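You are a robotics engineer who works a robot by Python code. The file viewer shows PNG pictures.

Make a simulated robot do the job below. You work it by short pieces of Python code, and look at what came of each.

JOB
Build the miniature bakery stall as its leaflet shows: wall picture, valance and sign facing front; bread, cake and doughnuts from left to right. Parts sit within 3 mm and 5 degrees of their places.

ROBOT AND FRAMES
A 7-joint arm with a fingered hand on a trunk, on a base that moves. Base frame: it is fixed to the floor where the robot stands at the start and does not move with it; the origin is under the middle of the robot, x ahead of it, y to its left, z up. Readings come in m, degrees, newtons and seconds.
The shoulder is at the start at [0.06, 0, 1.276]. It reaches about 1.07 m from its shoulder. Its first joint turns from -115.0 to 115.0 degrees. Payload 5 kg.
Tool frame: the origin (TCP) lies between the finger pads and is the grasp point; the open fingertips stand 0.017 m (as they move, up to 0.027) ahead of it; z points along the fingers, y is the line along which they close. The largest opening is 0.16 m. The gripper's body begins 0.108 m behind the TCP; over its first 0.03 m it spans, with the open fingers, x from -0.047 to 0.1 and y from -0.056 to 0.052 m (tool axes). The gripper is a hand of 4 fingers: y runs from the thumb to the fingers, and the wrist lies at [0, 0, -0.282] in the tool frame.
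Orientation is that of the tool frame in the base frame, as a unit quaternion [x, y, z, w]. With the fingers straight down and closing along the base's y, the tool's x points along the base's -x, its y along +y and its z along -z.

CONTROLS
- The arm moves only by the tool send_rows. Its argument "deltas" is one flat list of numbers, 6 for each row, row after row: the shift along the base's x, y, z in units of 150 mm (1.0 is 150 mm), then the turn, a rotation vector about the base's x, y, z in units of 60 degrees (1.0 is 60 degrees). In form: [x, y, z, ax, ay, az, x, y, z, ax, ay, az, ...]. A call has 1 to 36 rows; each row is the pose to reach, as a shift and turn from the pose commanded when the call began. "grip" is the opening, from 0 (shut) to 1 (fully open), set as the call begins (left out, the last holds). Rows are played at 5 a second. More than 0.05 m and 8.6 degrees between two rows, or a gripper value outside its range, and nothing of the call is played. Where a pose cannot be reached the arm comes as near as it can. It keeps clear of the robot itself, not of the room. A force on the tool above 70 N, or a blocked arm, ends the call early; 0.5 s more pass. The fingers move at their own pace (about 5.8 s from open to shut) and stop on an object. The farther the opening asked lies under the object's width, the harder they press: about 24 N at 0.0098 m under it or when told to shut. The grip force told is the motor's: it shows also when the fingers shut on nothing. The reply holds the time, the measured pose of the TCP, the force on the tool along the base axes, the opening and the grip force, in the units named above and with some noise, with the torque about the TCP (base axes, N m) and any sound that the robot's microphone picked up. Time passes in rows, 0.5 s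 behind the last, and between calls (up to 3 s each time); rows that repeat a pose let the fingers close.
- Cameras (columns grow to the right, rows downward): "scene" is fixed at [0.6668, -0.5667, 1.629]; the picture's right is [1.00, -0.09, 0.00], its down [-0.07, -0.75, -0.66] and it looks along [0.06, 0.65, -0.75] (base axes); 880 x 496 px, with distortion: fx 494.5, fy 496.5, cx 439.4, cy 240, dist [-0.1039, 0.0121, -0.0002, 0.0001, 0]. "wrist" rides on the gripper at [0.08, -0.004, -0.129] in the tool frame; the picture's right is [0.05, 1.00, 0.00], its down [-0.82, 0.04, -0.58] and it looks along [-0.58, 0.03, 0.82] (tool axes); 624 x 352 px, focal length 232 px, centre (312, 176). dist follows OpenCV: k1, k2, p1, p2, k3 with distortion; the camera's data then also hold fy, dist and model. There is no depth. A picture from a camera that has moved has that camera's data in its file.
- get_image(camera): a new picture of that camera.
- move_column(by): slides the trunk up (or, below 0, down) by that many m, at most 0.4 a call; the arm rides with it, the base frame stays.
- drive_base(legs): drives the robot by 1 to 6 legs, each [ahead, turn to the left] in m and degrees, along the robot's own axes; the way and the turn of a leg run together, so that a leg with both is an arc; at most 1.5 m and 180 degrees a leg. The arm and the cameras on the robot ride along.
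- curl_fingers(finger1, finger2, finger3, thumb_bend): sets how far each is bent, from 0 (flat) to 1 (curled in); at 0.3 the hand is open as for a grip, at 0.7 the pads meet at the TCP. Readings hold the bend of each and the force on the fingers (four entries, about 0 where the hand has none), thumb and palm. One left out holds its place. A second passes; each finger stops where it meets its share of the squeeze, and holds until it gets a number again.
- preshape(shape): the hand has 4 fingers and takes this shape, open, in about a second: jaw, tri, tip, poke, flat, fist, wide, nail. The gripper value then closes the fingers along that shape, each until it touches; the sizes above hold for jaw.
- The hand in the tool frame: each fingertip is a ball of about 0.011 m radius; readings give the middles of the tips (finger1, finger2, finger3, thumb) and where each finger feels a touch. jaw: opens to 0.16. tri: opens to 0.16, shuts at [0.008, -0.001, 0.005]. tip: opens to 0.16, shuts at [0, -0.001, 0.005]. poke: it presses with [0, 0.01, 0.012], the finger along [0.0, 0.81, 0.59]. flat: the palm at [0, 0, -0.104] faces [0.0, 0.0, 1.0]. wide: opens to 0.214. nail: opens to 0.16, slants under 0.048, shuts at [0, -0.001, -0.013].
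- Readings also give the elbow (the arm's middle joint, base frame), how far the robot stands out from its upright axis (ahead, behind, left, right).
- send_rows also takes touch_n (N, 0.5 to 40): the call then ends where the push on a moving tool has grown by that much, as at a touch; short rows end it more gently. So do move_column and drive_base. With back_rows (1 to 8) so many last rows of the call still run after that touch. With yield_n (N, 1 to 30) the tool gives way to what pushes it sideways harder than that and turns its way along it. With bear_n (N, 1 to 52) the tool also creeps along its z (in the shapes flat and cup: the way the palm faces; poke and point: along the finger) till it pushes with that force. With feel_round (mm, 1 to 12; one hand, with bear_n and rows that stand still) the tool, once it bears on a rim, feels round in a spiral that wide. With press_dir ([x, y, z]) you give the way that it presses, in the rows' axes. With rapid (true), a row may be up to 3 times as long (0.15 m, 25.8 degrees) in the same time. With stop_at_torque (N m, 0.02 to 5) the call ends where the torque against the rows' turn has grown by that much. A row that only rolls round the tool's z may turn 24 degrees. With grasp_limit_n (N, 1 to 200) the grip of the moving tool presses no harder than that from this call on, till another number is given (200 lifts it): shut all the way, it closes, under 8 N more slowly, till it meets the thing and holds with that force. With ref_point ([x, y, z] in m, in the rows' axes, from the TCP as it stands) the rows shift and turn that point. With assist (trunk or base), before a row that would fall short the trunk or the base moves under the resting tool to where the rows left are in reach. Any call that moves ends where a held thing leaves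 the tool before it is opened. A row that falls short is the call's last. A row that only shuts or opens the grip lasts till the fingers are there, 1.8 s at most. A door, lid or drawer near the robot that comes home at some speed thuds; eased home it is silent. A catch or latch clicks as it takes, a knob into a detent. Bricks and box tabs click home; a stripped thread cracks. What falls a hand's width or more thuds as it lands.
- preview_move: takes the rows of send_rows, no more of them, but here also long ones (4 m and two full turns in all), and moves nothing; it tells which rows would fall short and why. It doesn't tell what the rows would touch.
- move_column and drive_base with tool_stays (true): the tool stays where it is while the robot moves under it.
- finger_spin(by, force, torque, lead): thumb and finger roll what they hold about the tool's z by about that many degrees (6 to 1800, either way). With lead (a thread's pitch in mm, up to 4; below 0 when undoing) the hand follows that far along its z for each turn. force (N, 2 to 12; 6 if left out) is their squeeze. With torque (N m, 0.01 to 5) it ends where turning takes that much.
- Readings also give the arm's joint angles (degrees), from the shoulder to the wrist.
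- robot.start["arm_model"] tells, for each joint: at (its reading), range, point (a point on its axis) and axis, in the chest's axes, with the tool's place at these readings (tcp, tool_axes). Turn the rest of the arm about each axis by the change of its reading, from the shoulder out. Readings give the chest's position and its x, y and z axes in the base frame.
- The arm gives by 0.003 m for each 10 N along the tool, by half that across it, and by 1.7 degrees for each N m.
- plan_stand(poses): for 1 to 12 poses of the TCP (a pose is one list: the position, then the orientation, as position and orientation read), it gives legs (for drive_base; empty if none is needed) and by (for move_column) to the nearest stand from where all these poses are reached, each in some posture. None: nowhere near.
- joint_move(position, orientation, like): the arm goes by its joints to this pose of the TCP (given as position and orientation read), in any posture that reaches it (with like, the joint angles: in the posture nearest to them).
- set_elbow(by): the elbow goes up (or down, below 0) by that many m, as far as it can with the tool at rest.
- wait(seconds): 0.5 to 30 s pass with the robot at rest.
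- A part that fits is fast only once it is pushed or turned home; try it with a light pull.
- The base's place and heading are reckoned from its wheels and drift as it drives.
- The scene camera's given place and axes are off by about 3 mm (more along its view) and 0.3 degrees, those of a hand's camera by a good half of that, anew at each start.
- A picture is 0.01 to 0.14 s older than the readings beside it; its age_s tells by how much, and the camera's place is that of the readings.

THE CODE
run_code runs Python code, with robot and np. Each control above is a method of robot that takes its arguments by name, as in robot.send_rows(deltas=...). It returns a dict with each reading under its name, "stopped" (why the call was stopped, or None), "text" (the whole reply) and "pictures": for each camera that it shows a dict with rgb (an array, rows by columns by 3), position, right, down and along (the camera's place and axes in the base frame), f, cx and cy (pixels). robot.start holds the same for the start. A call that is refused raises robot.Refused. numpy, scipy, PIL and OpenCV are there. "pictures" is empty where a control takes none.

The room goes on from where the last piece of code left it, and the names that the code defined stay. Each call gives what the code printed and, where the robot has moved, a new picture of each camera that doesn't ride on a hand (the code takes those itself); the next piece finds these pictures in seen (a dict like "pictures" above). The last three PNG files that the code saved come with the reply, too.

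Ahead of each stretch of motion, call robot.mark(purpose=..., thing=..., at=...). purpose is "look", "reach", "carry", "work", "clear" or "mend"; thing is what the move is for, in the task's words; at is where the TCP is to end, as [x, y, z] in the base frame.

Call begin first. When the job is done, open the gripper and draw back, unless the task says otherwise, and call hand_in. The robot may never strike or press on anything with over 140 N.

Request:
begin()

```text
The code runs in /workdir/runs/start0.
t: 0.0
position: [0.5276, -0.1389, 1.0857]
orientation: [0.0, 1.0, 0.0, 0.0]
force: [-1.0, 1.0, 0.3]
wrist_torque: [0.01, -0.02, -0.02]
gripper_width: 0.1599
finger_force: 0.2
shape: jaw
bend: [0.3, 0.3, 0.3, 0.3]
finger forces: [0.0, 0.1, 0.0, 0.1, 0.1, 0.0]
fingertips: [[0.0301, 0.0902, 0.007], [0.0003, 0.0902, 0.0073], [-0.03, 0.0897, 0.0067], [-0.0001, -0.0921, 0.0039]]
joint angles: [5.6, 22.6, -12.9, 113.1, -6.9, 52.4, -126.2]
elbow: [0.2409, -0.0266, 1.6181]
trunk travel left (down, up): [-0.885, 0.105]
robot x, y, heading: [-0.0014, 0.0019, 0.2]
stands out: [0.592, 0.302, 0.345, 0.345]
chest position: [-0.0005, 0.0002, 1.2774]
chest axes: [[1.0, 0.0, -0.0001], [0.0, 1.0, 0.0], [0.0001, 0.0, 1.0]]
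at 0 s; pictures: scene
```

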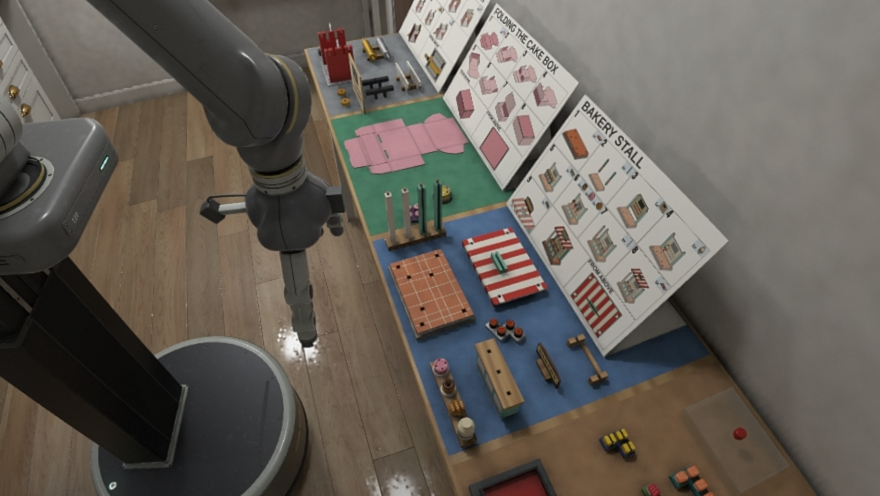

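```python
from PIL import Image
import cv2
print({k:v for k,v in robot.start.items() if k not in('pictures','text')})
r=robot.get_image(camera='scene')
S0=r['pictures']['scene']
print({k:v for k,v in S0.items() if k!='rgb'})
Image.fromarray(S0['rgb']).save('scene0.png')
Image.fromarray(S0['rgb'][80:370,490:740]).resize((1250,1450),Image.LANCZOS).save('leaf.png')
Image.fromarray(S0['rgb'][160:470,370:640]).resize((1350,1550),Image.LANCZOS).save('kit.png')
r=robot.get_image(camera='wrist')
W0=r['pictures']['wrist']
print({k:v for k,v in W0.items() if k!='rgb'})
Image.fromarray(W0['rgb']).resize((1248,704),Image.LANCZOS).save('w0.png')
```

```text
{'stopped': None, 't': 0.0, 'position': [0.5276, -0.1389, 1.0857], 'orientation': [0.0, 1.0, 0.0, 0.0], 'force': [-1.0, 1.0, 0.3], 'wrist_torque': [0.01, -0.02, -0.02], 'gripper_width': 0.1599, 'finger_force': 0.2, 'shape': 'jaw', 'bend': [0.3, 0.3, 0.3, 0.3], 'finger forces': [0.0, 0.1, 0.0, 0.1, 0.1, 0.0], 'fingertips': [[0.0301, 0.0902, 0.007], [0.0003, 0.0902, 0.0073], [-0.03, 0.0897, 0.0067], [-0.0001, -0.0921, 0.0039]], 'joint angles': [5.6, 22.6, -12.9, 113.1, -6.9, 52.4, -126.2], 'elbow': [0.2409, -0.0266, 1.6181], 'trunk travel left (down, up)': [-0.885, 0.105], 'robot x, y, heading': [-0.0014, 0.0019, 0.2], 'stands out': [0.592, 0.302, 0.345, 0.345], 'chest position': [-0.0005, 0.0002, 1.2774], 'chest axes': [[1.0, 0.0, -0.0001], [0.0, 1.0, 0.0], [0.0001, 0.0, 1.0]], 'arm_model': {'at': [5.56, 22.63, -12.87, 113.14, -6.86, 52.4, -126.24], 'range': [[-112.0, 112.0], [-18.0, 155.0], [-147.0, 147.0], [2.0, 147.0], [-164.0, 164.0], [-164.0, 164.0], [-172.0, 172.0]], 'point': [[0.0599, 0.0, -0.0999], [0.0599, 0.0, 0.0001], [0.1044, -0.0044, 0.1072], [0.2426, -0.0267, 0.3423], [0.3523, -0.0667, 0.281], [0.5269, -0.1388, 0.0919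], [0.5269, -0.1388, 0.0219]], 'axis': [[0.0001, 0.0, -1.0], [0.0969, 0.9953, 0.0], [0.3829, -0.0373, 0.923], [0.2991, 0.9504, -0.0857], [0.6532, -0.2694, -0.7076], [0.5119, 0.6984, -0.5002], [0.0001, -0.0001, -1.0]], 'slides': [False, False, False, False, False, False, False], 'tcp': [0.527, -0.1388, -0.1898], 'tool_axes': [[-1.0, 0.0, -0.0001], [0.0, 1.0, -0.0001], [0.0001, -0.0001, -1.0]]}}
{'position': array([ 0.6668, -0.5667,  1.629 ]), 'right': array([ 0.9957, -0.0923,  0.    ]), 'down': array([-0.0696, -0.7512, -0.6564]), 'along': array([ 0.0606,  0.6536, -0.7544]), 'f': 494.5, 'cx': 439.4, 'cy': 240.0, 'fy': 496.5, 'dist': array([-1.039e-01,  1.210e-02, -2.000e-04,  1.000e-04,  0.000e+00]), 'model': 'radial', 'age_s': 0.041}
{'position': array([ 0.4445, -0.1422,  1.2144]), 'right': array([-0.0517,  0.9987,  0.0025]), 'down': array([0.8159, 0.0409, 0.5769]), 'along': array([ 0.5759,  0.0318, -0.8169]), 'f': 232.5, 'cx': 312.0, 'cy': 176.0, 'age_s': 0.038}
at 0 s; pictures: leaf.png, kit.png, w0.png
```

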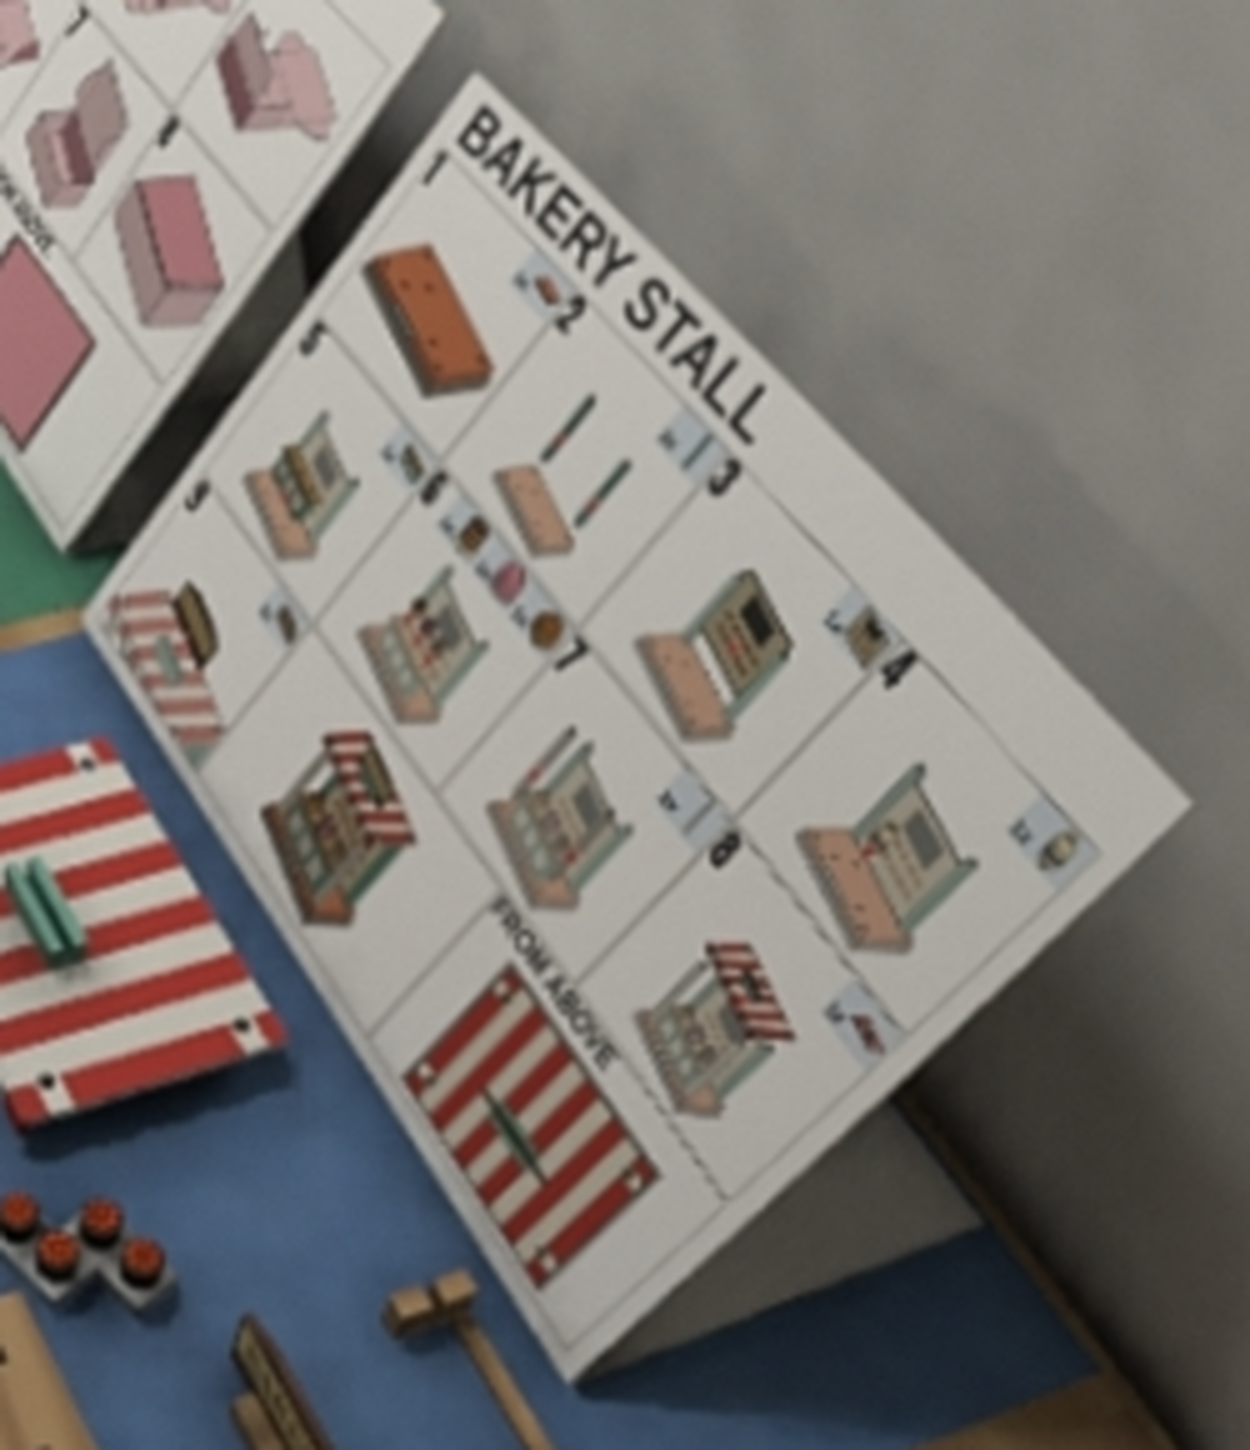

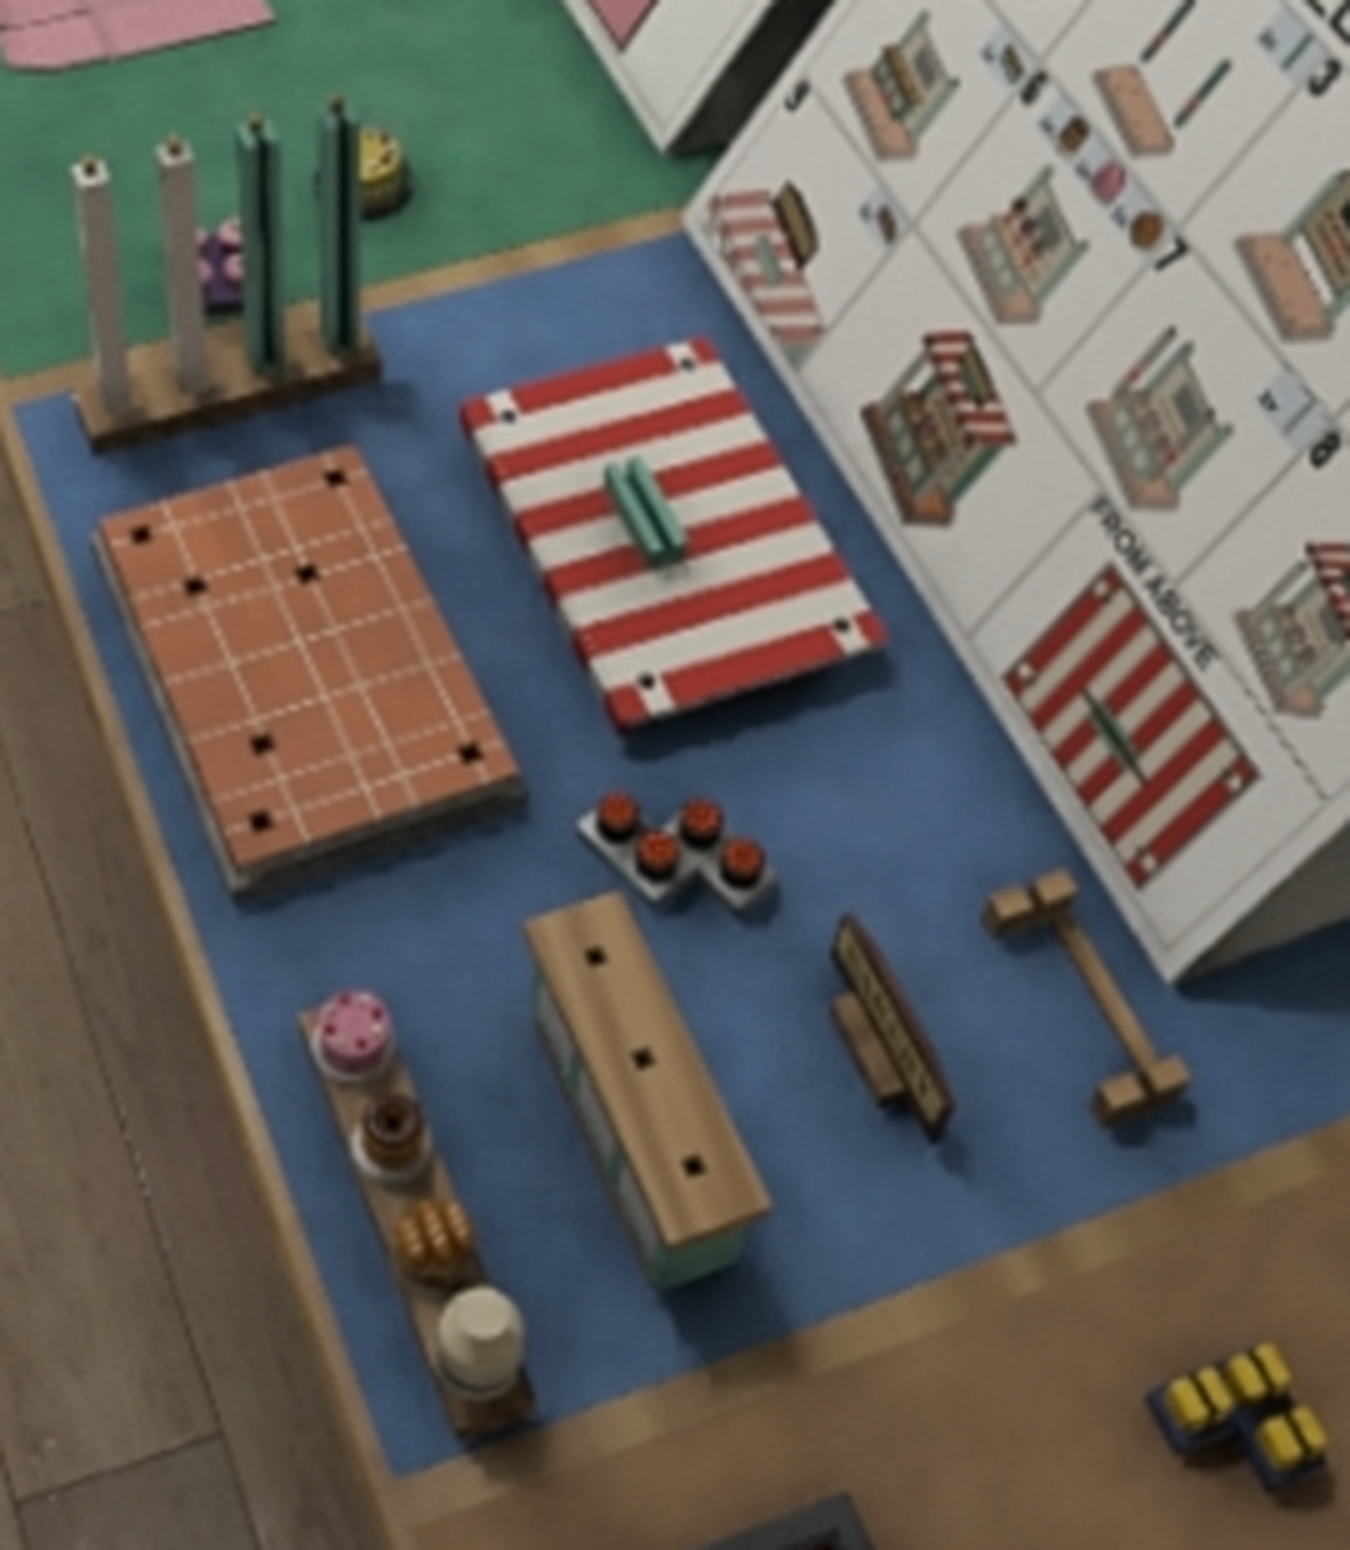

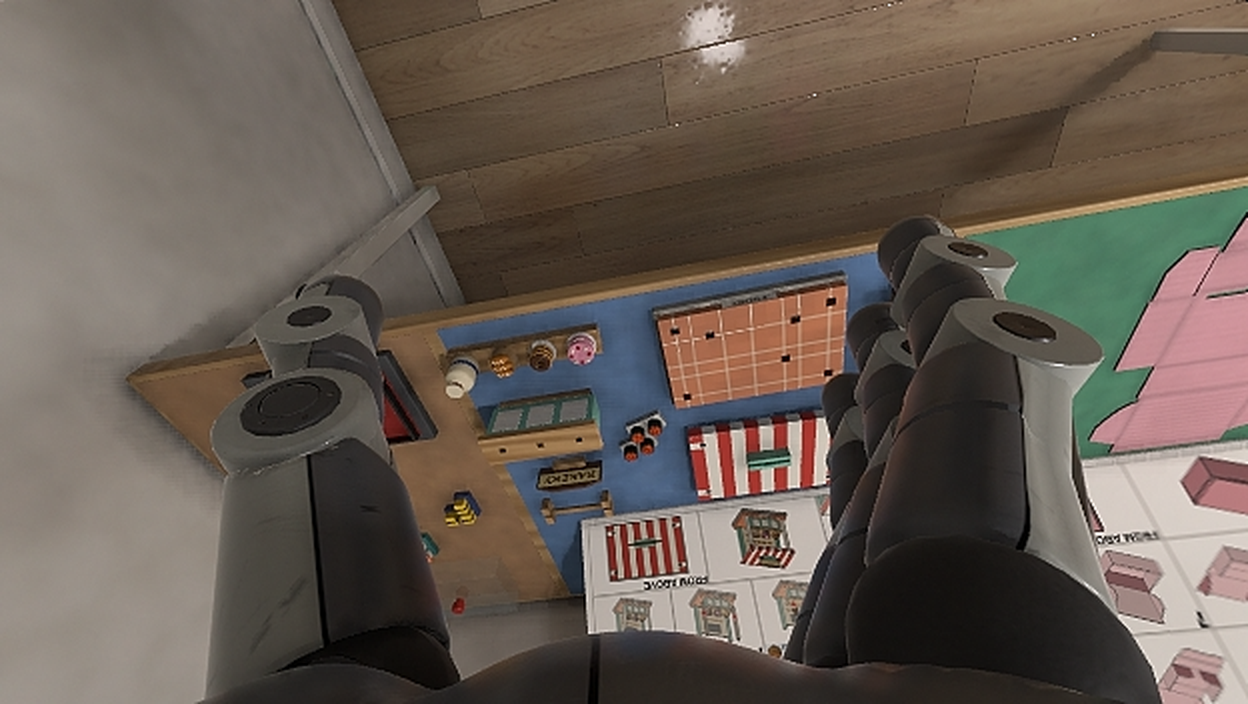

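```python
def grab(cam,n=6):
    ims=[];P=None
    for i in range(n):
        r=robot.get_image(camera=cam); P=r['pictures'][cam]; ims.append(P['rgb'].astype(np.float32))
    P=dict(P); P['rgb']=np.clip(np.mean(ims,0),0,255).astype(np.uint8); P['fl']=np.mean(ims,0); P['r']={k:v for k,v in r.items() if k not in('pictures',)}
    return P
def crop(P,x0,y0,x1,y1,s,name,gamma=1.0):
    a=P['fl'][y0:y1,x0:x1] if 'fl' in P else P['rgb'][y0:y1,x0:x1].astype(np.float32)
    a=cv2.resize(a,None,fx=s,fy=s,interpolation=cv2.INTER_CUBIC)
    a=255*(np.clip(a,0,255)/255)**gamma
    Image.fromarray(a.astype(np.uint8)).save(name)
S0=grab('scene',10)
print(S0['r'])
crop(S0,290,0,520,140,6,'far.png',0.8)
crop(S0,440,330,880,496,3,'near.png',0.8)
crop(S0,0,0,880,496,2,'all.png',0.8)
```

```text
{'stopped': None, 'text': 'taken', 'taken': ''}
at 0 s; pictures: far.png, near.png, all.png
```

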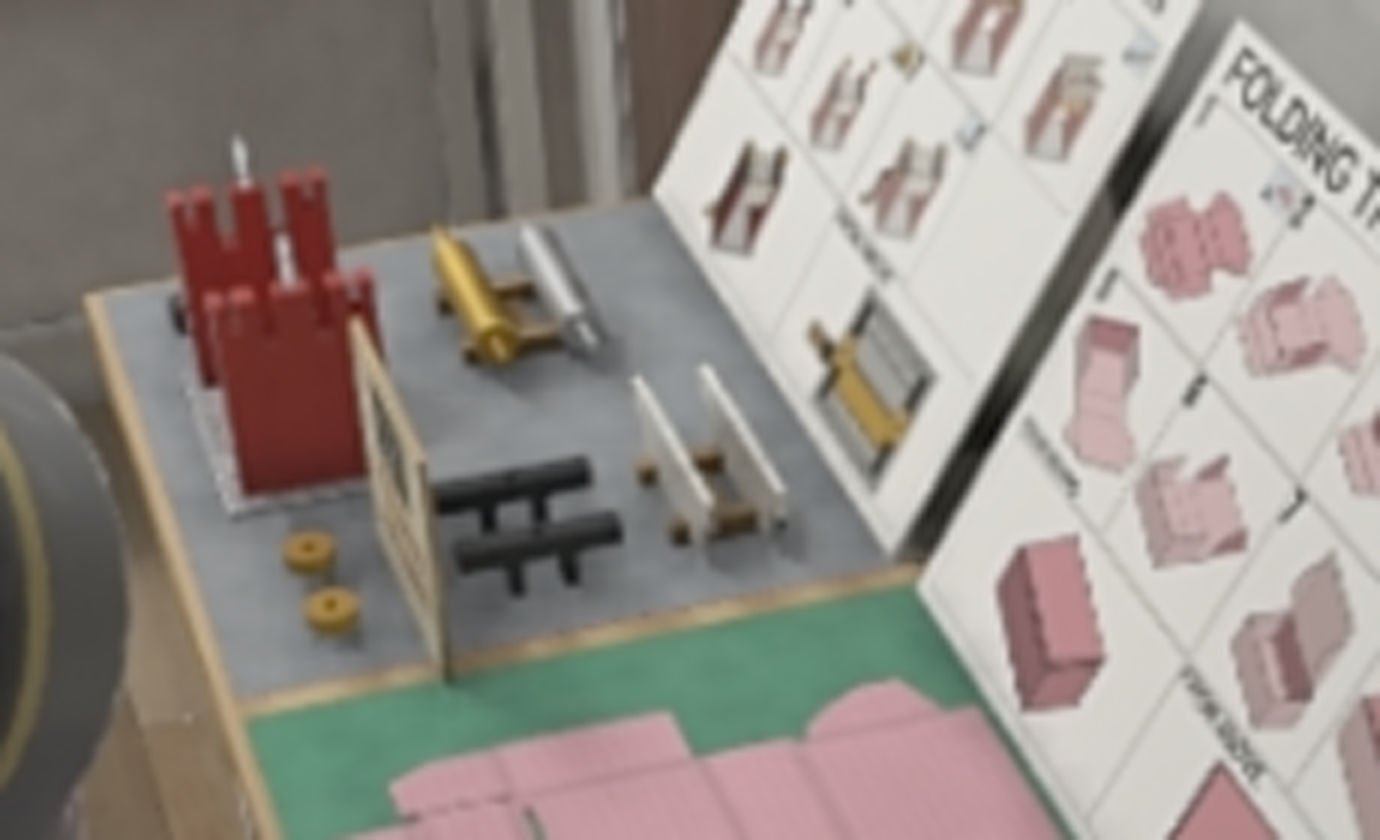

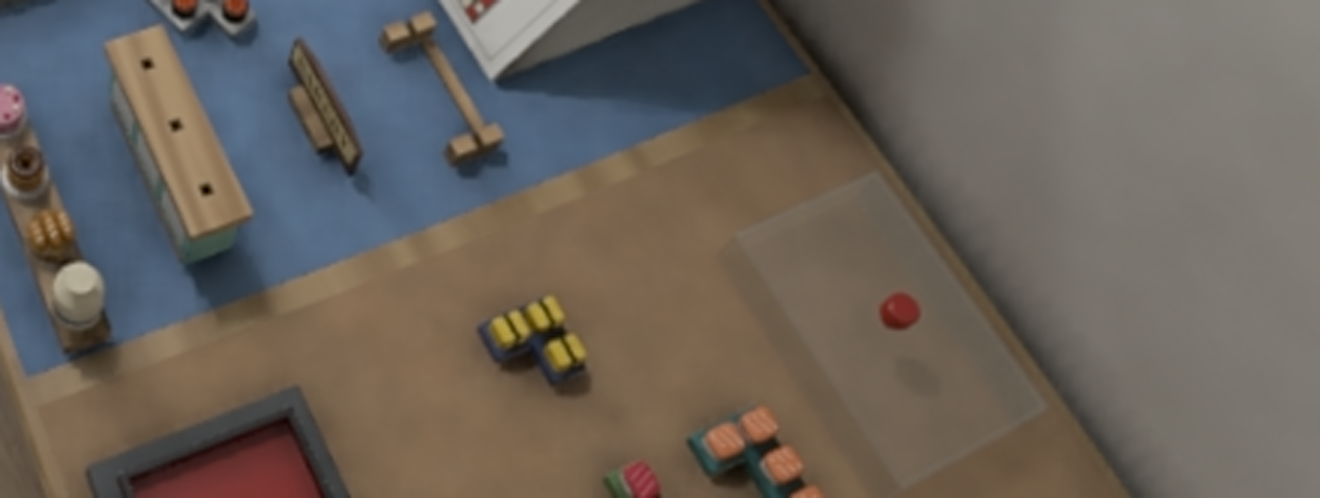

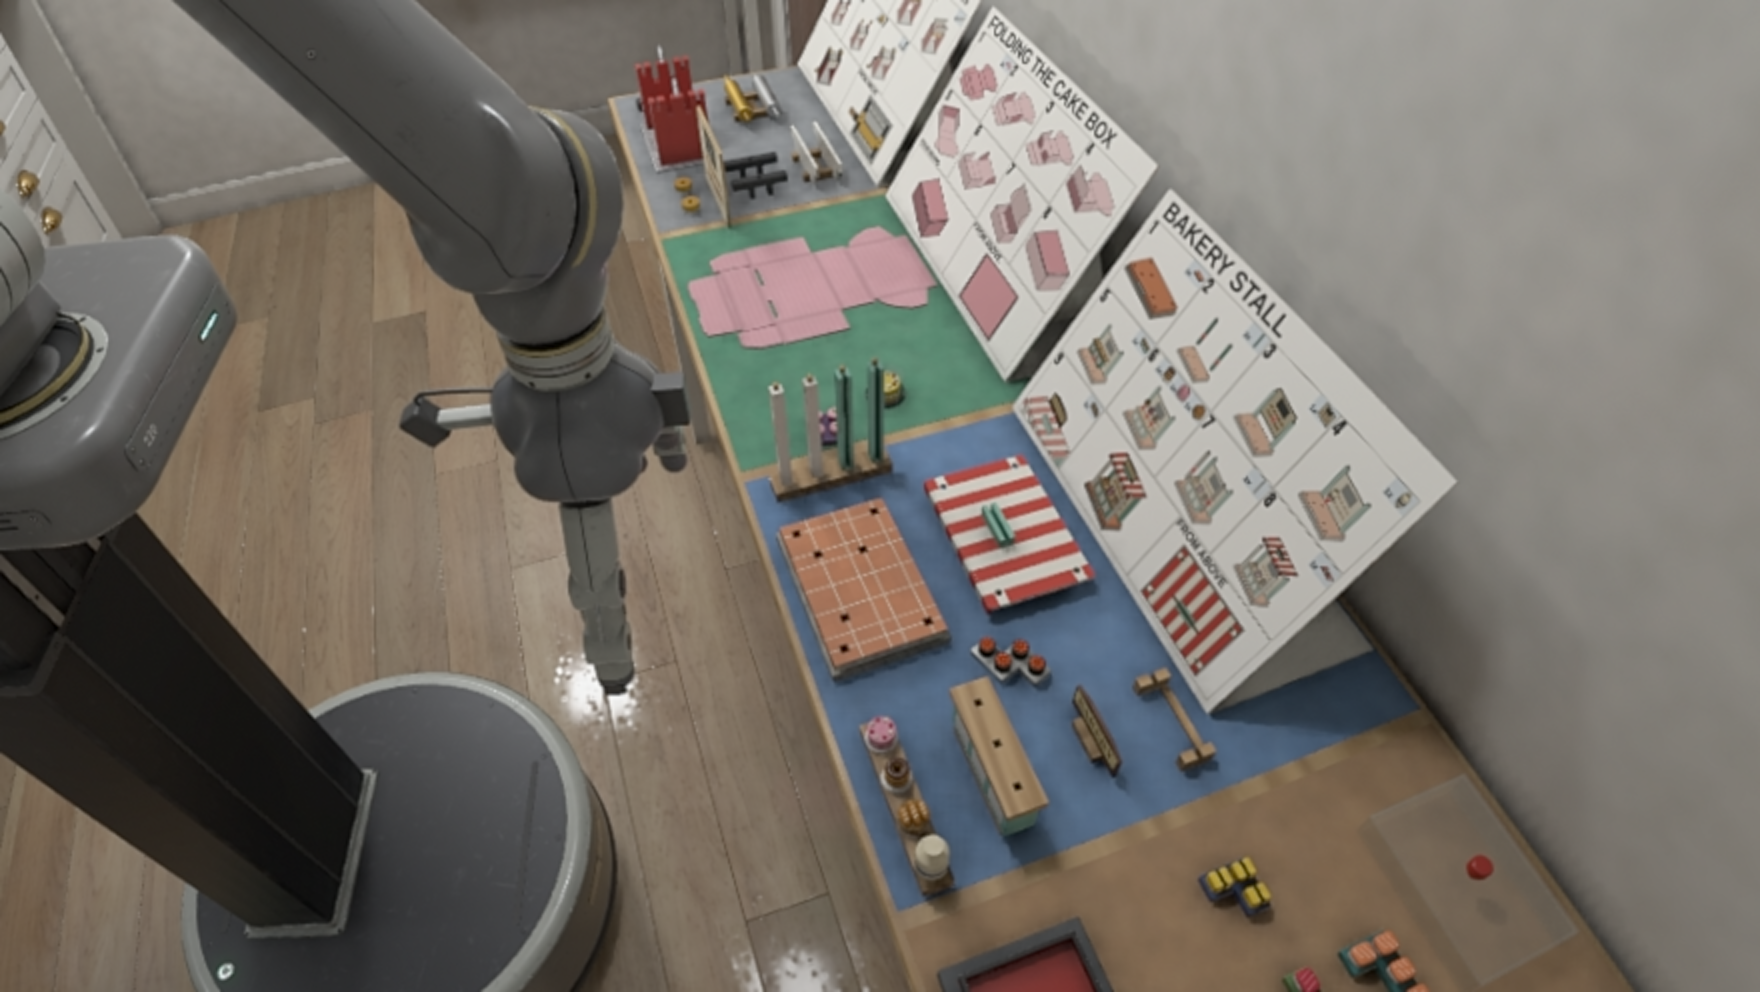

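```python
from scipy.spatial.transform import Rotation as Rot, Slerp
from scipy.optimize import least_squares
np.set_printoptions(precision=4,suppress=True,linewidth=160)
def camR(P):
    M=np.array([P['right'],P['down'],P['along']],float)
    u,s,vt=np.linalg.svd(M); return u@vt
def Kof(P): return np.array([[P['f'],0,P['cx']],[0,P.get('fy',P['f']),P['cy']],[0,0,1.]])
def ray(P,uv):
    d=np.array(P.get('dist',np.zeros(5)),float)
    n=cv2.undistortPointsIter(np.array(uv,float).reshape(-1,1,2),Kof(P),d,None,None,(3,50,1e-9)).reshape(-1,2)
    v=np.c_[n,np.ones(len(n))]@camR(P)
    v/=np.linalg.norm(v,axis=1)[:,None]
    return v[0] if np.ndim(uv)==1 else v
def proj(P,X):
    X=np.array(X,float); one=X.ndim==1
    c=(X.reshape(-1,3)-P['position'])@camR(P).T
    x=c[:,0]/c[:,2];y=c[:,1]/c[:,2]
    k1,k2,p1,p2,k3=P.get('dist',np.zeros(5))
    r2=x*x+y*y;f=1+k1*r2+k2*r2*r2+k3*r2**3
    xd=x*f+2*p1*x*y+p2*(r2+2*x*x);yd=y*f+p1*(r2+2*y*y)+2*p2*x*y
    o=np.c_[P['f']*xd+P['cx'],P.get('fy',P['f'])*yd+P['cy']]
    return o[0] if one else o
def onz(P,uv,z):
    v=ray(P,uv);p=np.array(P['position'])
    if v.ndim==1: return p+v*(z-p[2])/v[2]
    return p+v*((z-p[2])/v[:,2])[:,None]
def tri(obs):
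    A=np.zeros((3,3));b=np.zeros(3)
    for P,uv in obs:
        v=ray(P,uv);M=np.eye(3)-np.outer(v,v);A+=M;b+=M@P['position']
    X=np.linalg.solve(A,b)
    return X,[np.round(proj(P,X)-uv,1) for P,uv in obs]
W0=grab('wrist',10)
kit=lambda x,y:(370+(x+.5)/5-.5,160+(y+.5)/5-.5)
w2=lambda x,y:((x+.5)/2-.5,(y+.5)/2-.5)
pairs={'FL':((141,535),(831,301)),'BL':((336,477),(828,373)),'cL':((194,586),(795,320)),'sack':((306,573),(786,358)),'cR':((262,743),(710,335)),'FR':((260,821),(675,331)),'BR':((470,752),(687,397)),
'c1':((596,957),(579,439)),'c2':((642,1059),(540,445)),'c3':((693,1166),(502,451)),'mat':((395,1476),(438,330)),'leafBR':((1173,982),(581,521)),'cake':((355,1022),(582,351))}
for k,(a,b) in pairs.items(): print(k,*tri([(S0,kit(*a)),(W0,w2(*b))]))
crop(W0,200,120,440,330,6,'w0.png',0.8)
```

```text
FL [0.6404 0.0564 0.8396] [array([ 0.2, -0.9]), array([-0.9, -0.6])]
BL [0.7215 0.0781 0.8411] [array([ 0.2, -0.9]), array([-0.8, -0.5])]
cL [0.6607 0.0277 0.8416] [array([ 0.3, -1. ]), array([-0.9, -0.7])]
sack [0.7055 0.031  0.8402] [array([ 0.3, -1. ]), array([-0.9, -0.7])]
cR [ 0.6824 -0.0481  0.8401] [array([ 0.4, -0.8]), array([-0.6, -0.6])]
FR [ 0.6794 -0.0822  0.8402] [array([ 0.4, -0.9]), array([-0.6, -0.7])]
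BR [ 0.7602 -0.0603  0.8414] [array([ 0.3, -0.8]), array([-0.6, -0.5])]
c1 [ 0.7881 -0.1707  0.8802] [array([ 0.4, -0.8]), array([-0.5, -0.5])]
c2 [ 0.7971 -0.2101  0.8817] [array([ 0.4, -0.8]), array([-0.5, -0.5])]
c3 [ 0.807  -0.2491  0.8826] [array([ 0.4, -0.7]), array([-0.4, -0.4])]
mat [ 0.7055 -0.317   0.8169] [array([ 0.4, -0.5]), array([-0.3, -0.4])]
leafBR [ 1.0051 -0.1732  0.8243] [array([ 0.2, -0.7]), array([-0.4, -0.4])]
cake [ 0.706  -0.1695  0.8434] [array([ 0.1, -0.2]), array([-0.1, -0.2])]
at 0 s; pictures: w0.png
```

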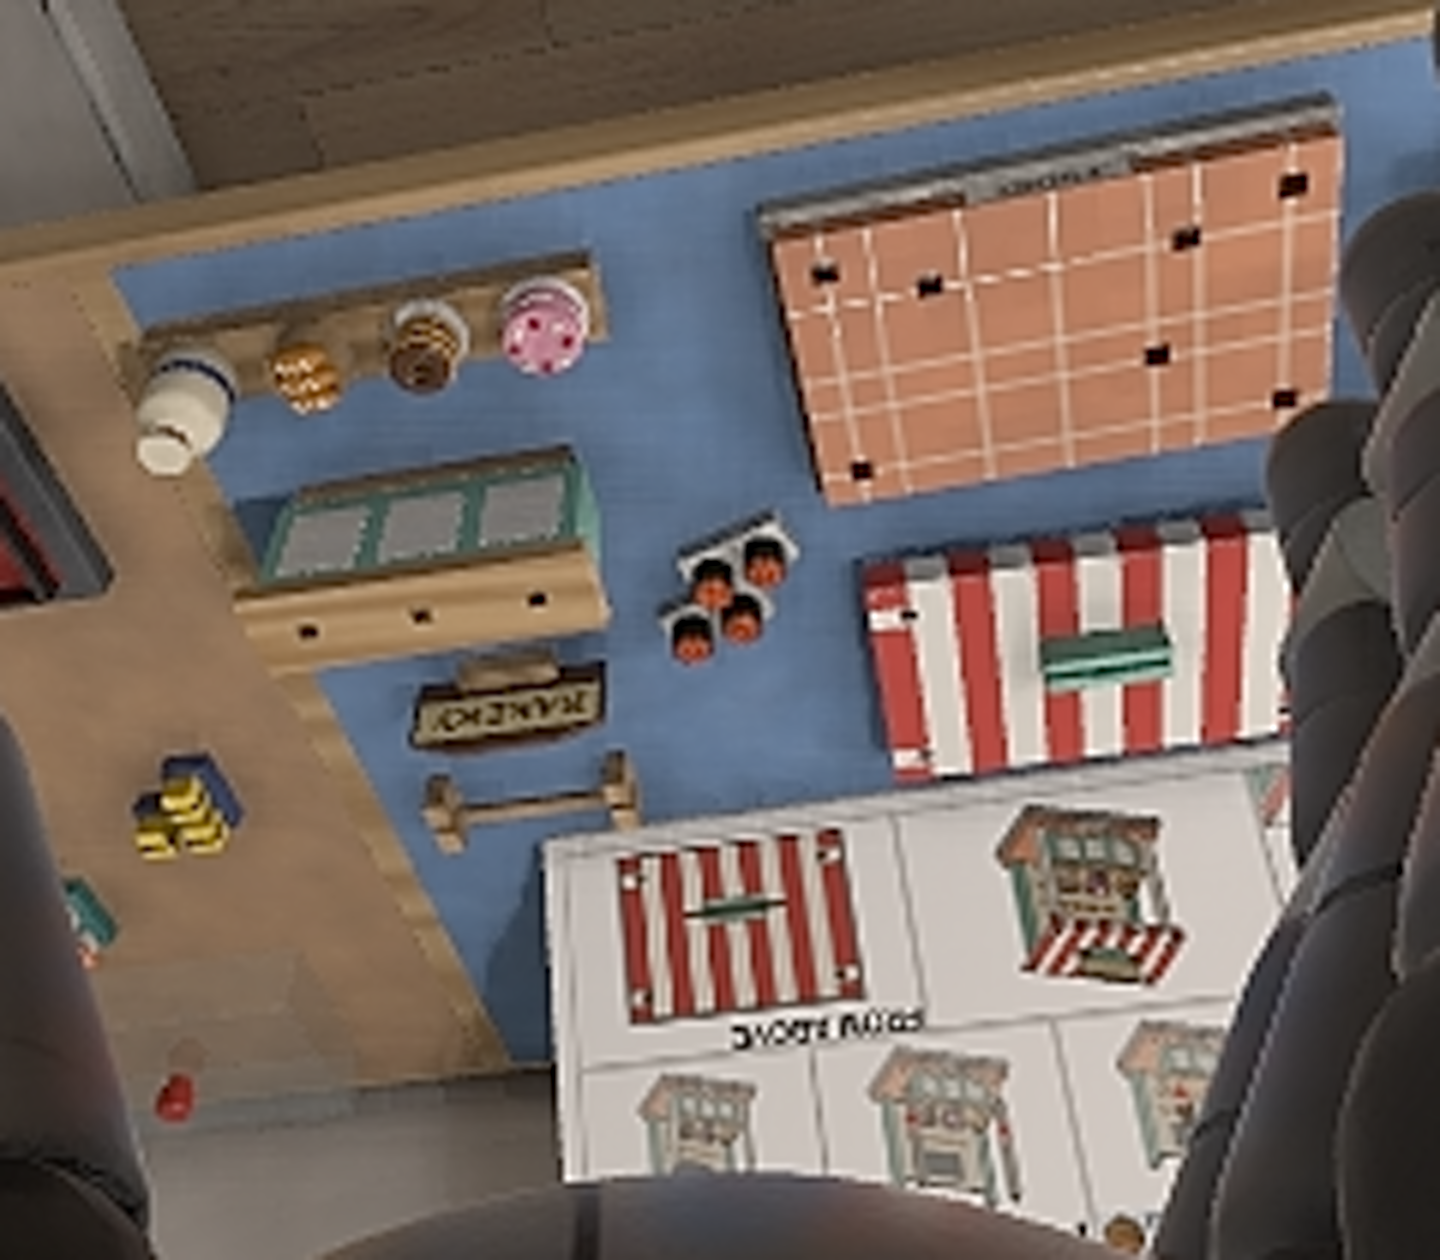

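```python
lf=lambda x,y:(490+(x+.5)/5-.5,80+(y+.5)/5-.5)
cs=np.array([lf(476,72),lf(1193,802),lf(572,1383),lf(83,615)])
def undist(P,uv):
    return cv2.undistortPoints(np.array(uv,float).reshape(-1,1,2),Kof(P),np.array(P.get('dist',np.zeros(5)),float)).reshape(-1,2)
def rectify(P,cs,Wd,Hd,name):
    H=cv2.getPerspectiveTransform(np.float32([[0,0],[Wd,0],[Wd,Hd],[0,Hd]]),np.float32(undist(P,cs)))
    g=np.stack(np.meshgrid(np.arange(Wd),np.arange(Hd)),-1).reshape(-1,2)
    n=np.c_[g,np.ones(len(g))]@H.T; n/=n[:,2:]
    uv=proj(P,n@camR(P)+P['position']).reshape(Hd,Wd,2).astype(np.float32)
    a=cv2.remap(P['fl'],uv[...,0],uv[...,1],cv2.INTER_CUBIC)
    Image.fromarray(np.clip(a*1.25,0,255).astype(np.uint8)).save(name)
rectify(S0,cs,1500,1100,'leafr.png')
th=np.radians(15.5);U=np.array([np.cos(th),np.sin(th),0]);V=np.array([-np.sin(th),np.cos(th),0]);Z=np.array([0,0,1.])
uvz=lambda X:np.array([X@U,X@V,X[2]])
far=lambda x,y:(290+(x+.5)/6-.5,(y+.5)/6-.5)
for k,p,z in [('wall near bottom',far(445,680),.822),('wall far bottom',far(380,535),.822),('wall near top',far(424,462),.93),('wall far top',far(355,320),.93),('tablecorner',far(85,293),.82),('edge',(450,480),.82),
  ('sign',kit(890,1040),.84),('sack',kit(483,1320),.86),('roofh',kit(645,505),.845),('p1',kit(115,415),.832),('p2',kit(192,392),.832),('p3',kit(268,370),.832),('p4',kit(341,348),.832),('leafBL',kit(683,215),.822)]:
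    X=onz(S0,p,z);print(k,X,uvz(X))
crop(S0,375,170,465,260,14,'posts.png',0.7)
crop(S0,335,40,385,125,14,'wall.png',0.9)
```

```text
wall near bottom [0.5631 0.6226 0.822 ] [0.709  0.4495 0.822 ]
wall far bottom [0.5288 0.752  0.822 ] [0.7105 0.5833 0.822 ]
wall near top [0.5652 0.6337 0.93  ] [0.714  0.4596 0.93  ]
wall far top [0.5295 0.7677 0.93  ] [0.7154 0.5982 0.93  ]
tablecorner [0.3535 1.029  0.82  ] [0.6157 0.8971 0.82  ]
edge [ 0.7027 -0.3576  0.82  ] [ 0.5816 -0.5324  0.82  ]
sign [ 0.8911 -0.1934  0.84  ] [ 0.807  -0.4245  0.84  ]
sack [ 0.7354 -0.2851  0.86  ] [ 0.6324 -0.4712  0.86  ]
roofh [0.8444 0.0464 0.845 ] [ 0.8261 -0.1809  0.845 ]
p1 [0.6309 0.1257 0.832 ] [ 0.6416 -0.0475  0.832 ]
p2 [0.6643 0.1357 0.832 ] [ 0.6764 -0.0468  0.832 ]
p3 [0.6976 0.1452 0.832 ] [ 0.7111 -0.0465  0.832 ]
p4 [0.7302 0.155  0.832 ] [ 0.7451 -0.0457  0.832 ]
leafBL [0.8966 0.2323 0.822 ] [ 0.926  -0.0158  0.822 ]
at 0 s; pictures: leafr.png, posts.png, wall.png
```

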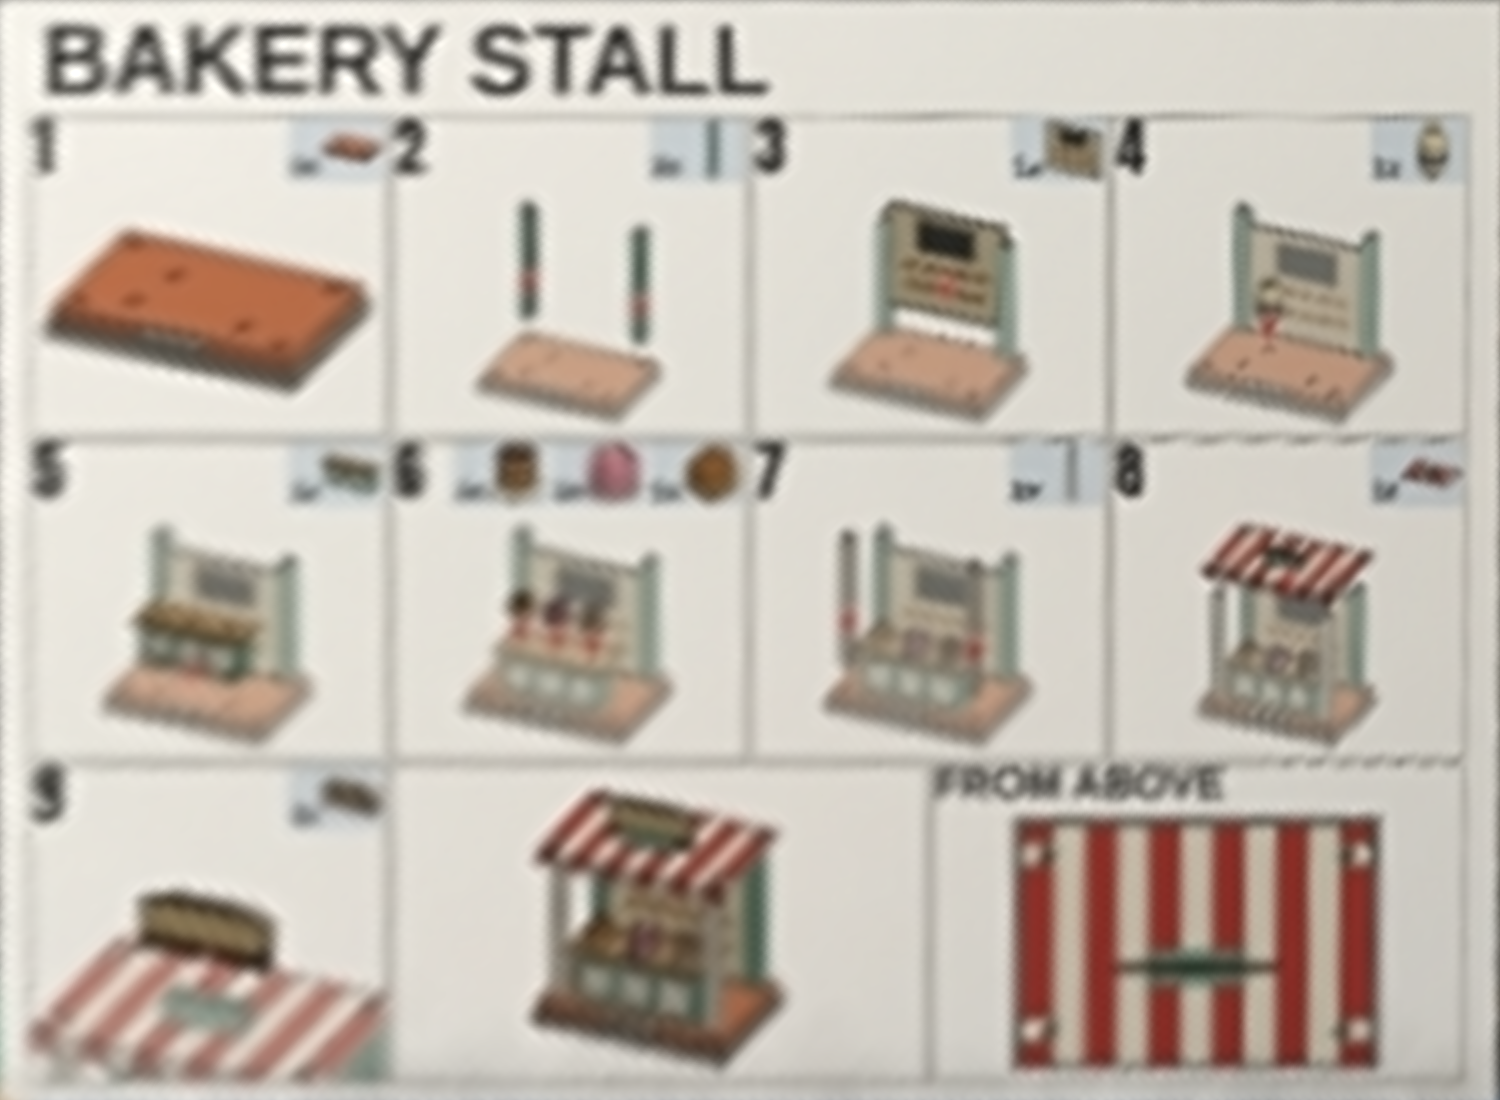

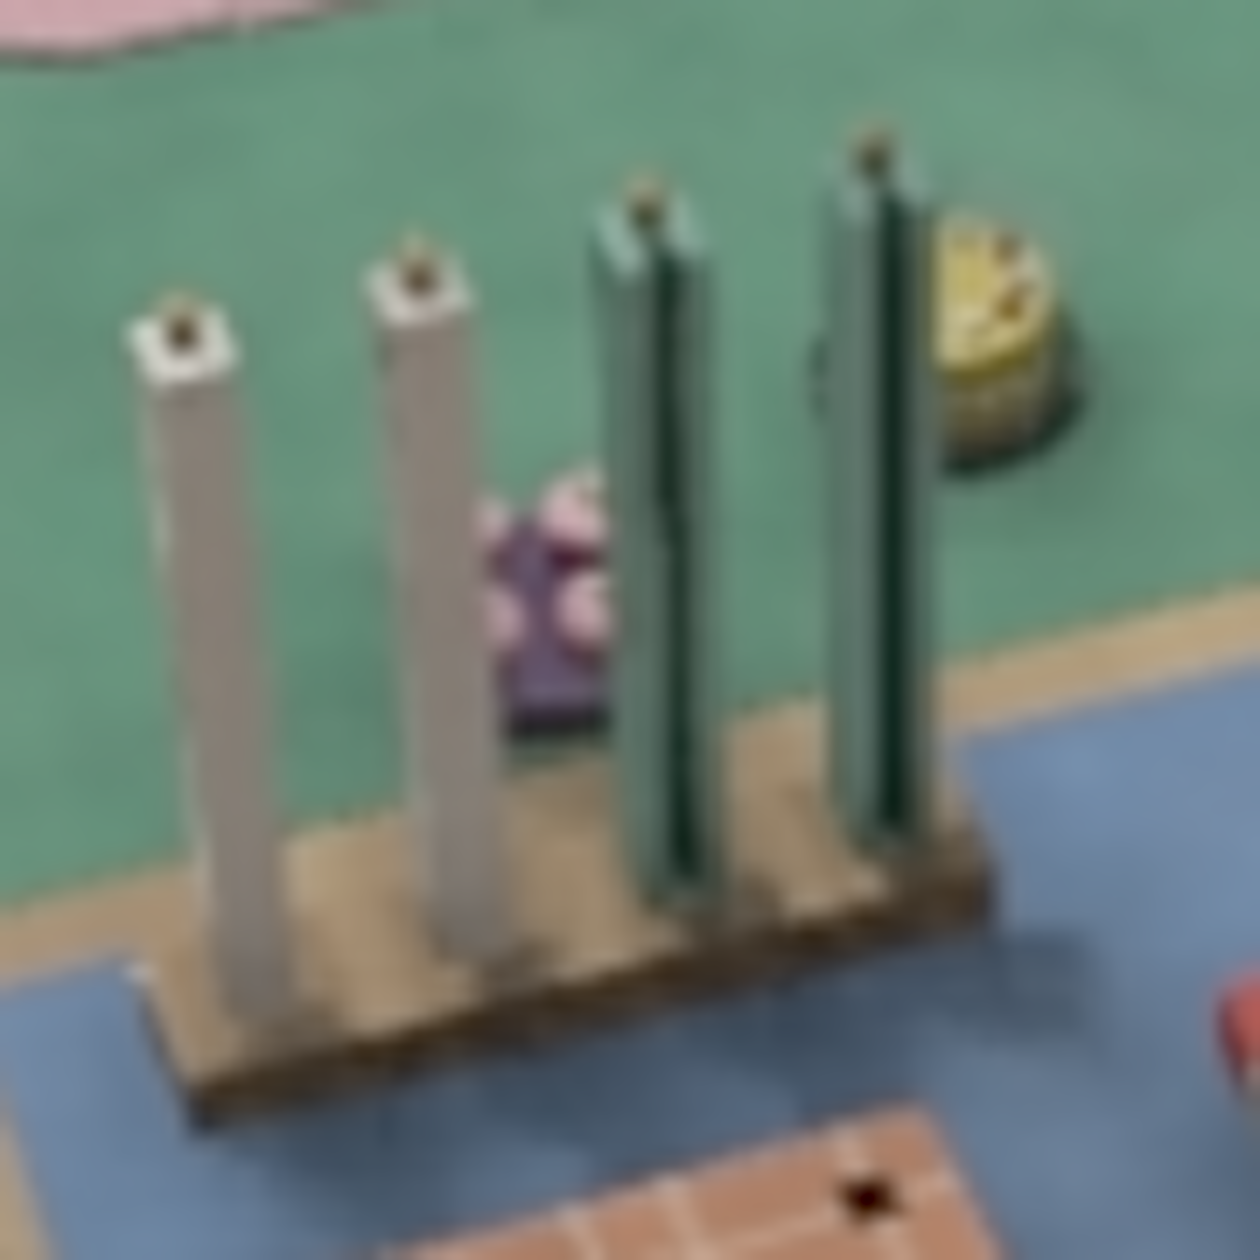

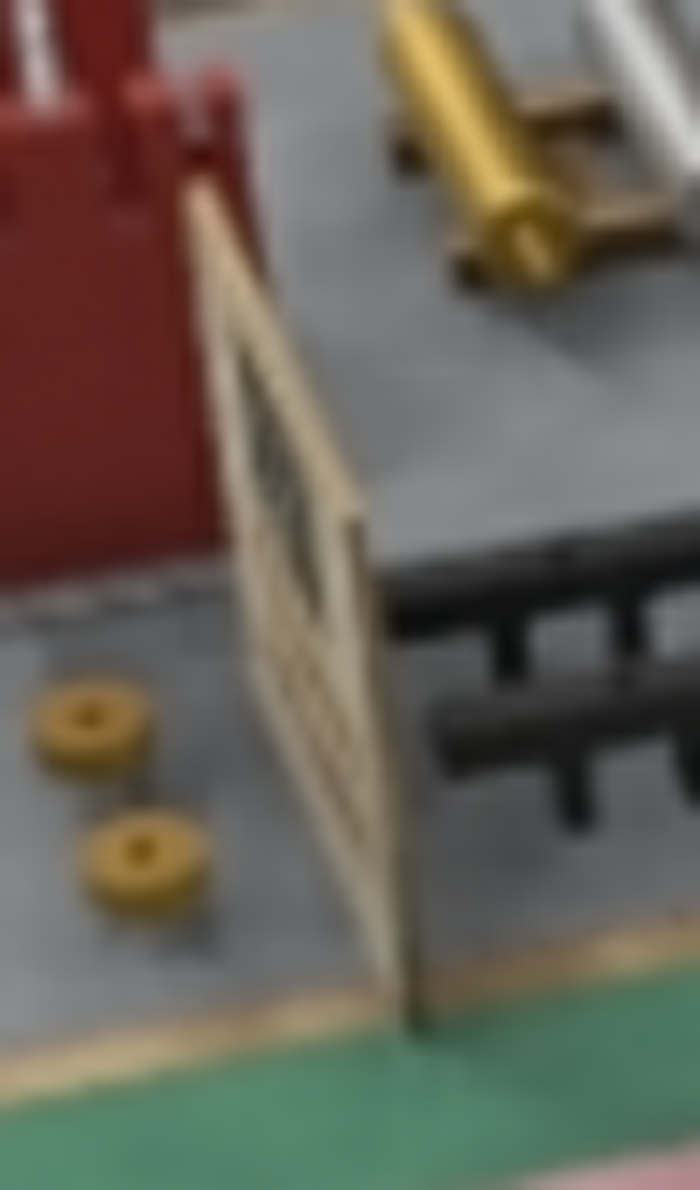

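```python
AM=robot.start['arm_model']
def fk(q,chest=np.array([0,0,1.2774]),CR=np.eye(3),full=False):
    R=np.eye(3);t=np.zeros(3);pts=[]
    for i in range(7):
        a=np.array(AM['axis'][i]);a=a/np.linalg.norm(a);p=np.array(AM['point'][i])
        pts.append(CR@(R@p+t)+chest)
        Ri=Rot.from_rotvec(a*np.radians(q[i]-AM['at'][i])).as_matrix()
        t=R@(p-Ri@p)+t;R=R@Ri
    P=CR@(R@np.array(AM['tcp'])+t)+chest; RR=CR@R@np.array(AM['tool_axes']).T
    return (P,RR,pts) if full else (P,RR)
lo,hi=np.array(AM['range']).T
def ik(P,R,q0,chest,CR):
    def f(q):
        p,r=fk(q,chest,CR); return np.r_[(p-P)*1000,Rot.from_matrix(r@R.T).as_rotvec()*300,(q-q0)*0.01]
    s=least_squares(f,np.clip(q0,lo+.1,hi-.1),bounds=(lo,hi)); return s.x,np.linalg.norm(s.fun[:6])
T=np.array([U,V,Z]).T
R0=np.diag([-1.,1,-1])
def Rt(yaw=0,tilt=0):
    # yaw about z relative to table frame; tilt about tool y (positive: wrist leans to camera side)
    return T@Rot.from_euler('z',yaw,degrees=True).as_matrix()@Rot.from_euler('y',-tilt,degrees=True).as_matrix()@R0
ch=T@np.array([0.198,-0.027,1.2774])
q0=np.array(AM['at'])
for k,p,y,t in [('post',(.745,-.046,.9),0,0),('BL',(.716,-.118,.9),0,0),('wall',(.712,.525,.91),-90,0),('wallup',(.712,.525,1.1),-90,0),('wallin',(.716,-.19,1.08),-90,0),('sack',(.632,-.47,.85),0,25),('sackin',(.688,-.16,.86),0,25),('counter',(.712,-.415,.87),-90,0),('sign',(.807,-.4245,.85),-90,0),('roof',(.826,-.18,.85),-90,0),('FL',(.632,-.118,.93),0,0)]:
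    q,e=ik(T@np.array(p),Rt(y,t),q0,ch,T);print(k,q.round(0),round(e,2))
```

```text
post [  -4.   44.   -8.  113.    7.   27. -110.] 0.0
BL [   6.   43.   -6.  117.    6.   24. -118.] 0.0
wall [-64.  71. -28.  58.  13.  68.  17.] 0.01
wallup [-64.  56. -29.  57.  -0.  86.  14.] 0.01
wallin [-11.  27. -36. 114.   8.  54. -52.] 0.0
sack [  84.   61.   29.  105.  -12.   10. -155.] 0.0
sackin [  33.   48.   10.  134.   -3.  -29. -101.] 0.0
counter [ 22.  60. -26.  89.  25.  45. -78.] 0.0
sign [ 22.  71. -24.  67.  17.  56. -68.] 0.0
roof [ -4.  62. -26.  90.  29.  43. -54.] 0.0
FL [   8.   33.   -6.  132.    7.   18. -119.] 0.0
at 0 s; pictures: none, as the robot has not moved
```

```python
robot.mark(purpose='reach',thing='green back post',at=[0.73,0.155,0.91])
r=robot.drive_base(legs=[[0.19,15.3]]);print(r['text'])
r=robot.preshape(shape='tip');print(r['text'])
LAST=r
W1=grab('wrist',8);W1['st']=r
S1=grab('scene',8)
print({k:v for k,v in W1.items() if k not in('rgb','fl','st')})
def showW(P,name,s=2.5,g=0.8):
    a=cv2.resize(P['fl'],None,fx=s,fy=s,interpolation=cv2.INTER_CUBIC);a=255*(np.clip(a,0,255)/255)**g
    Image.fromarray(a.astype(np.uint8)).save(name)
showW(W1,'w1.png')
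```

```text
t: 2.0
position: [0.7302, 0.0251, 1.0867]
orientation: [-0.13, 0.992, 0.0, 0.0]
force: [-0.8, -0.4, 0.2]
wrist_torque: [0.01, -0.04, -0.01]
gripper_width: 0.1599
finger_force: 0.0
shape: jaw
bend: [0.3, 0.3, 0.3, 0.3]
finger forces: [0.0, 0.0, 0.0, 0.0, 0.0, 0.0]
fingertips: [[0.0304, 0.0897, 0.006], [0.0001, 0.0896, 0.006], [-0.0294, 0.0897, 0.0063], [-0.0001, -0.0921, 0.0039]]
joint angles: [5.6, 22.6, -12.9, 113.1, -6.9, 52.4, -126.3]
elbow: [0.4269, 0.0617, 1.6188]
trunk travel left (down, up): [-0.885, 0.105]
robot x, y, heading: [0.1884, 0.0222, 15.0]
stands out: [0.592, 0.302, 0.345, 0.345]
chest position: [0.186, 0.0237, 1.2765]
chest axes: [[0.9665, 0.2565, 0.0004], [-0.2565, 0.9665, 0.0001], [-0.0004, -0.0002, 1.0]]
t: 2.9
position: [0.7304, 0.0255, 1.0865]
orientation: [-0.13, 0.992, 0.0, 0.0]
force: [0.1, 0.1, 0.2]
wrist_torque: [0.01, -0.03, 0.02]
gripper_width: 0.1599
finger_force: 0.0
shape: tip
bend: [0.06, 0.3, 0.05, 0.25]
finger forces: [0.1, 0.1, 0.1, 0.2, 0.0, 0.1]
fingertips: [[0.0299, 0.1204, -0.0111], [0.0001, 0.0896, 0.006], [-0.0298, 0.1199, -0.0113], [-0.0001, -0.0935, 0.0037]]
joint angles: [5.6, 22.6, -12.9, 113.1, -6.9, 52.4, -126.3]
elbow: [0.4269, 0.0617, 1.6188]
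trunk travel left (down, up): [-0.885, 0.105]
robot x, y, heading: [0.1882, 0.0222, 15.0]
stands out: [0.592, 0.302, 0.345, 0.345]
chest position: [0.1864, 0.0239, 1.2765]
chest axes: [[0.9665, 0.2567, -0.0001], [-0.2567, 0.9665, 0.0], [0.0001, 0.0, 1.0]]
{'position': array([0.6534, 0.0001, 1.215 ]), 'right': array([-0.3069,  0.9517, -0.0007]), 'down': array([0.7765, 0.2509, 0.5779]), 'along': array([ 0.5503,  0.1769, -0.816 ]), 'f': 232.5, 'cx': 312.0, 'cy': 176.0, 'age_s': 0.024, 'r': {'stopped': None, 'text': 'taken', 'taken': ''}}
at 3 s; pictures: scene, w1.png
```

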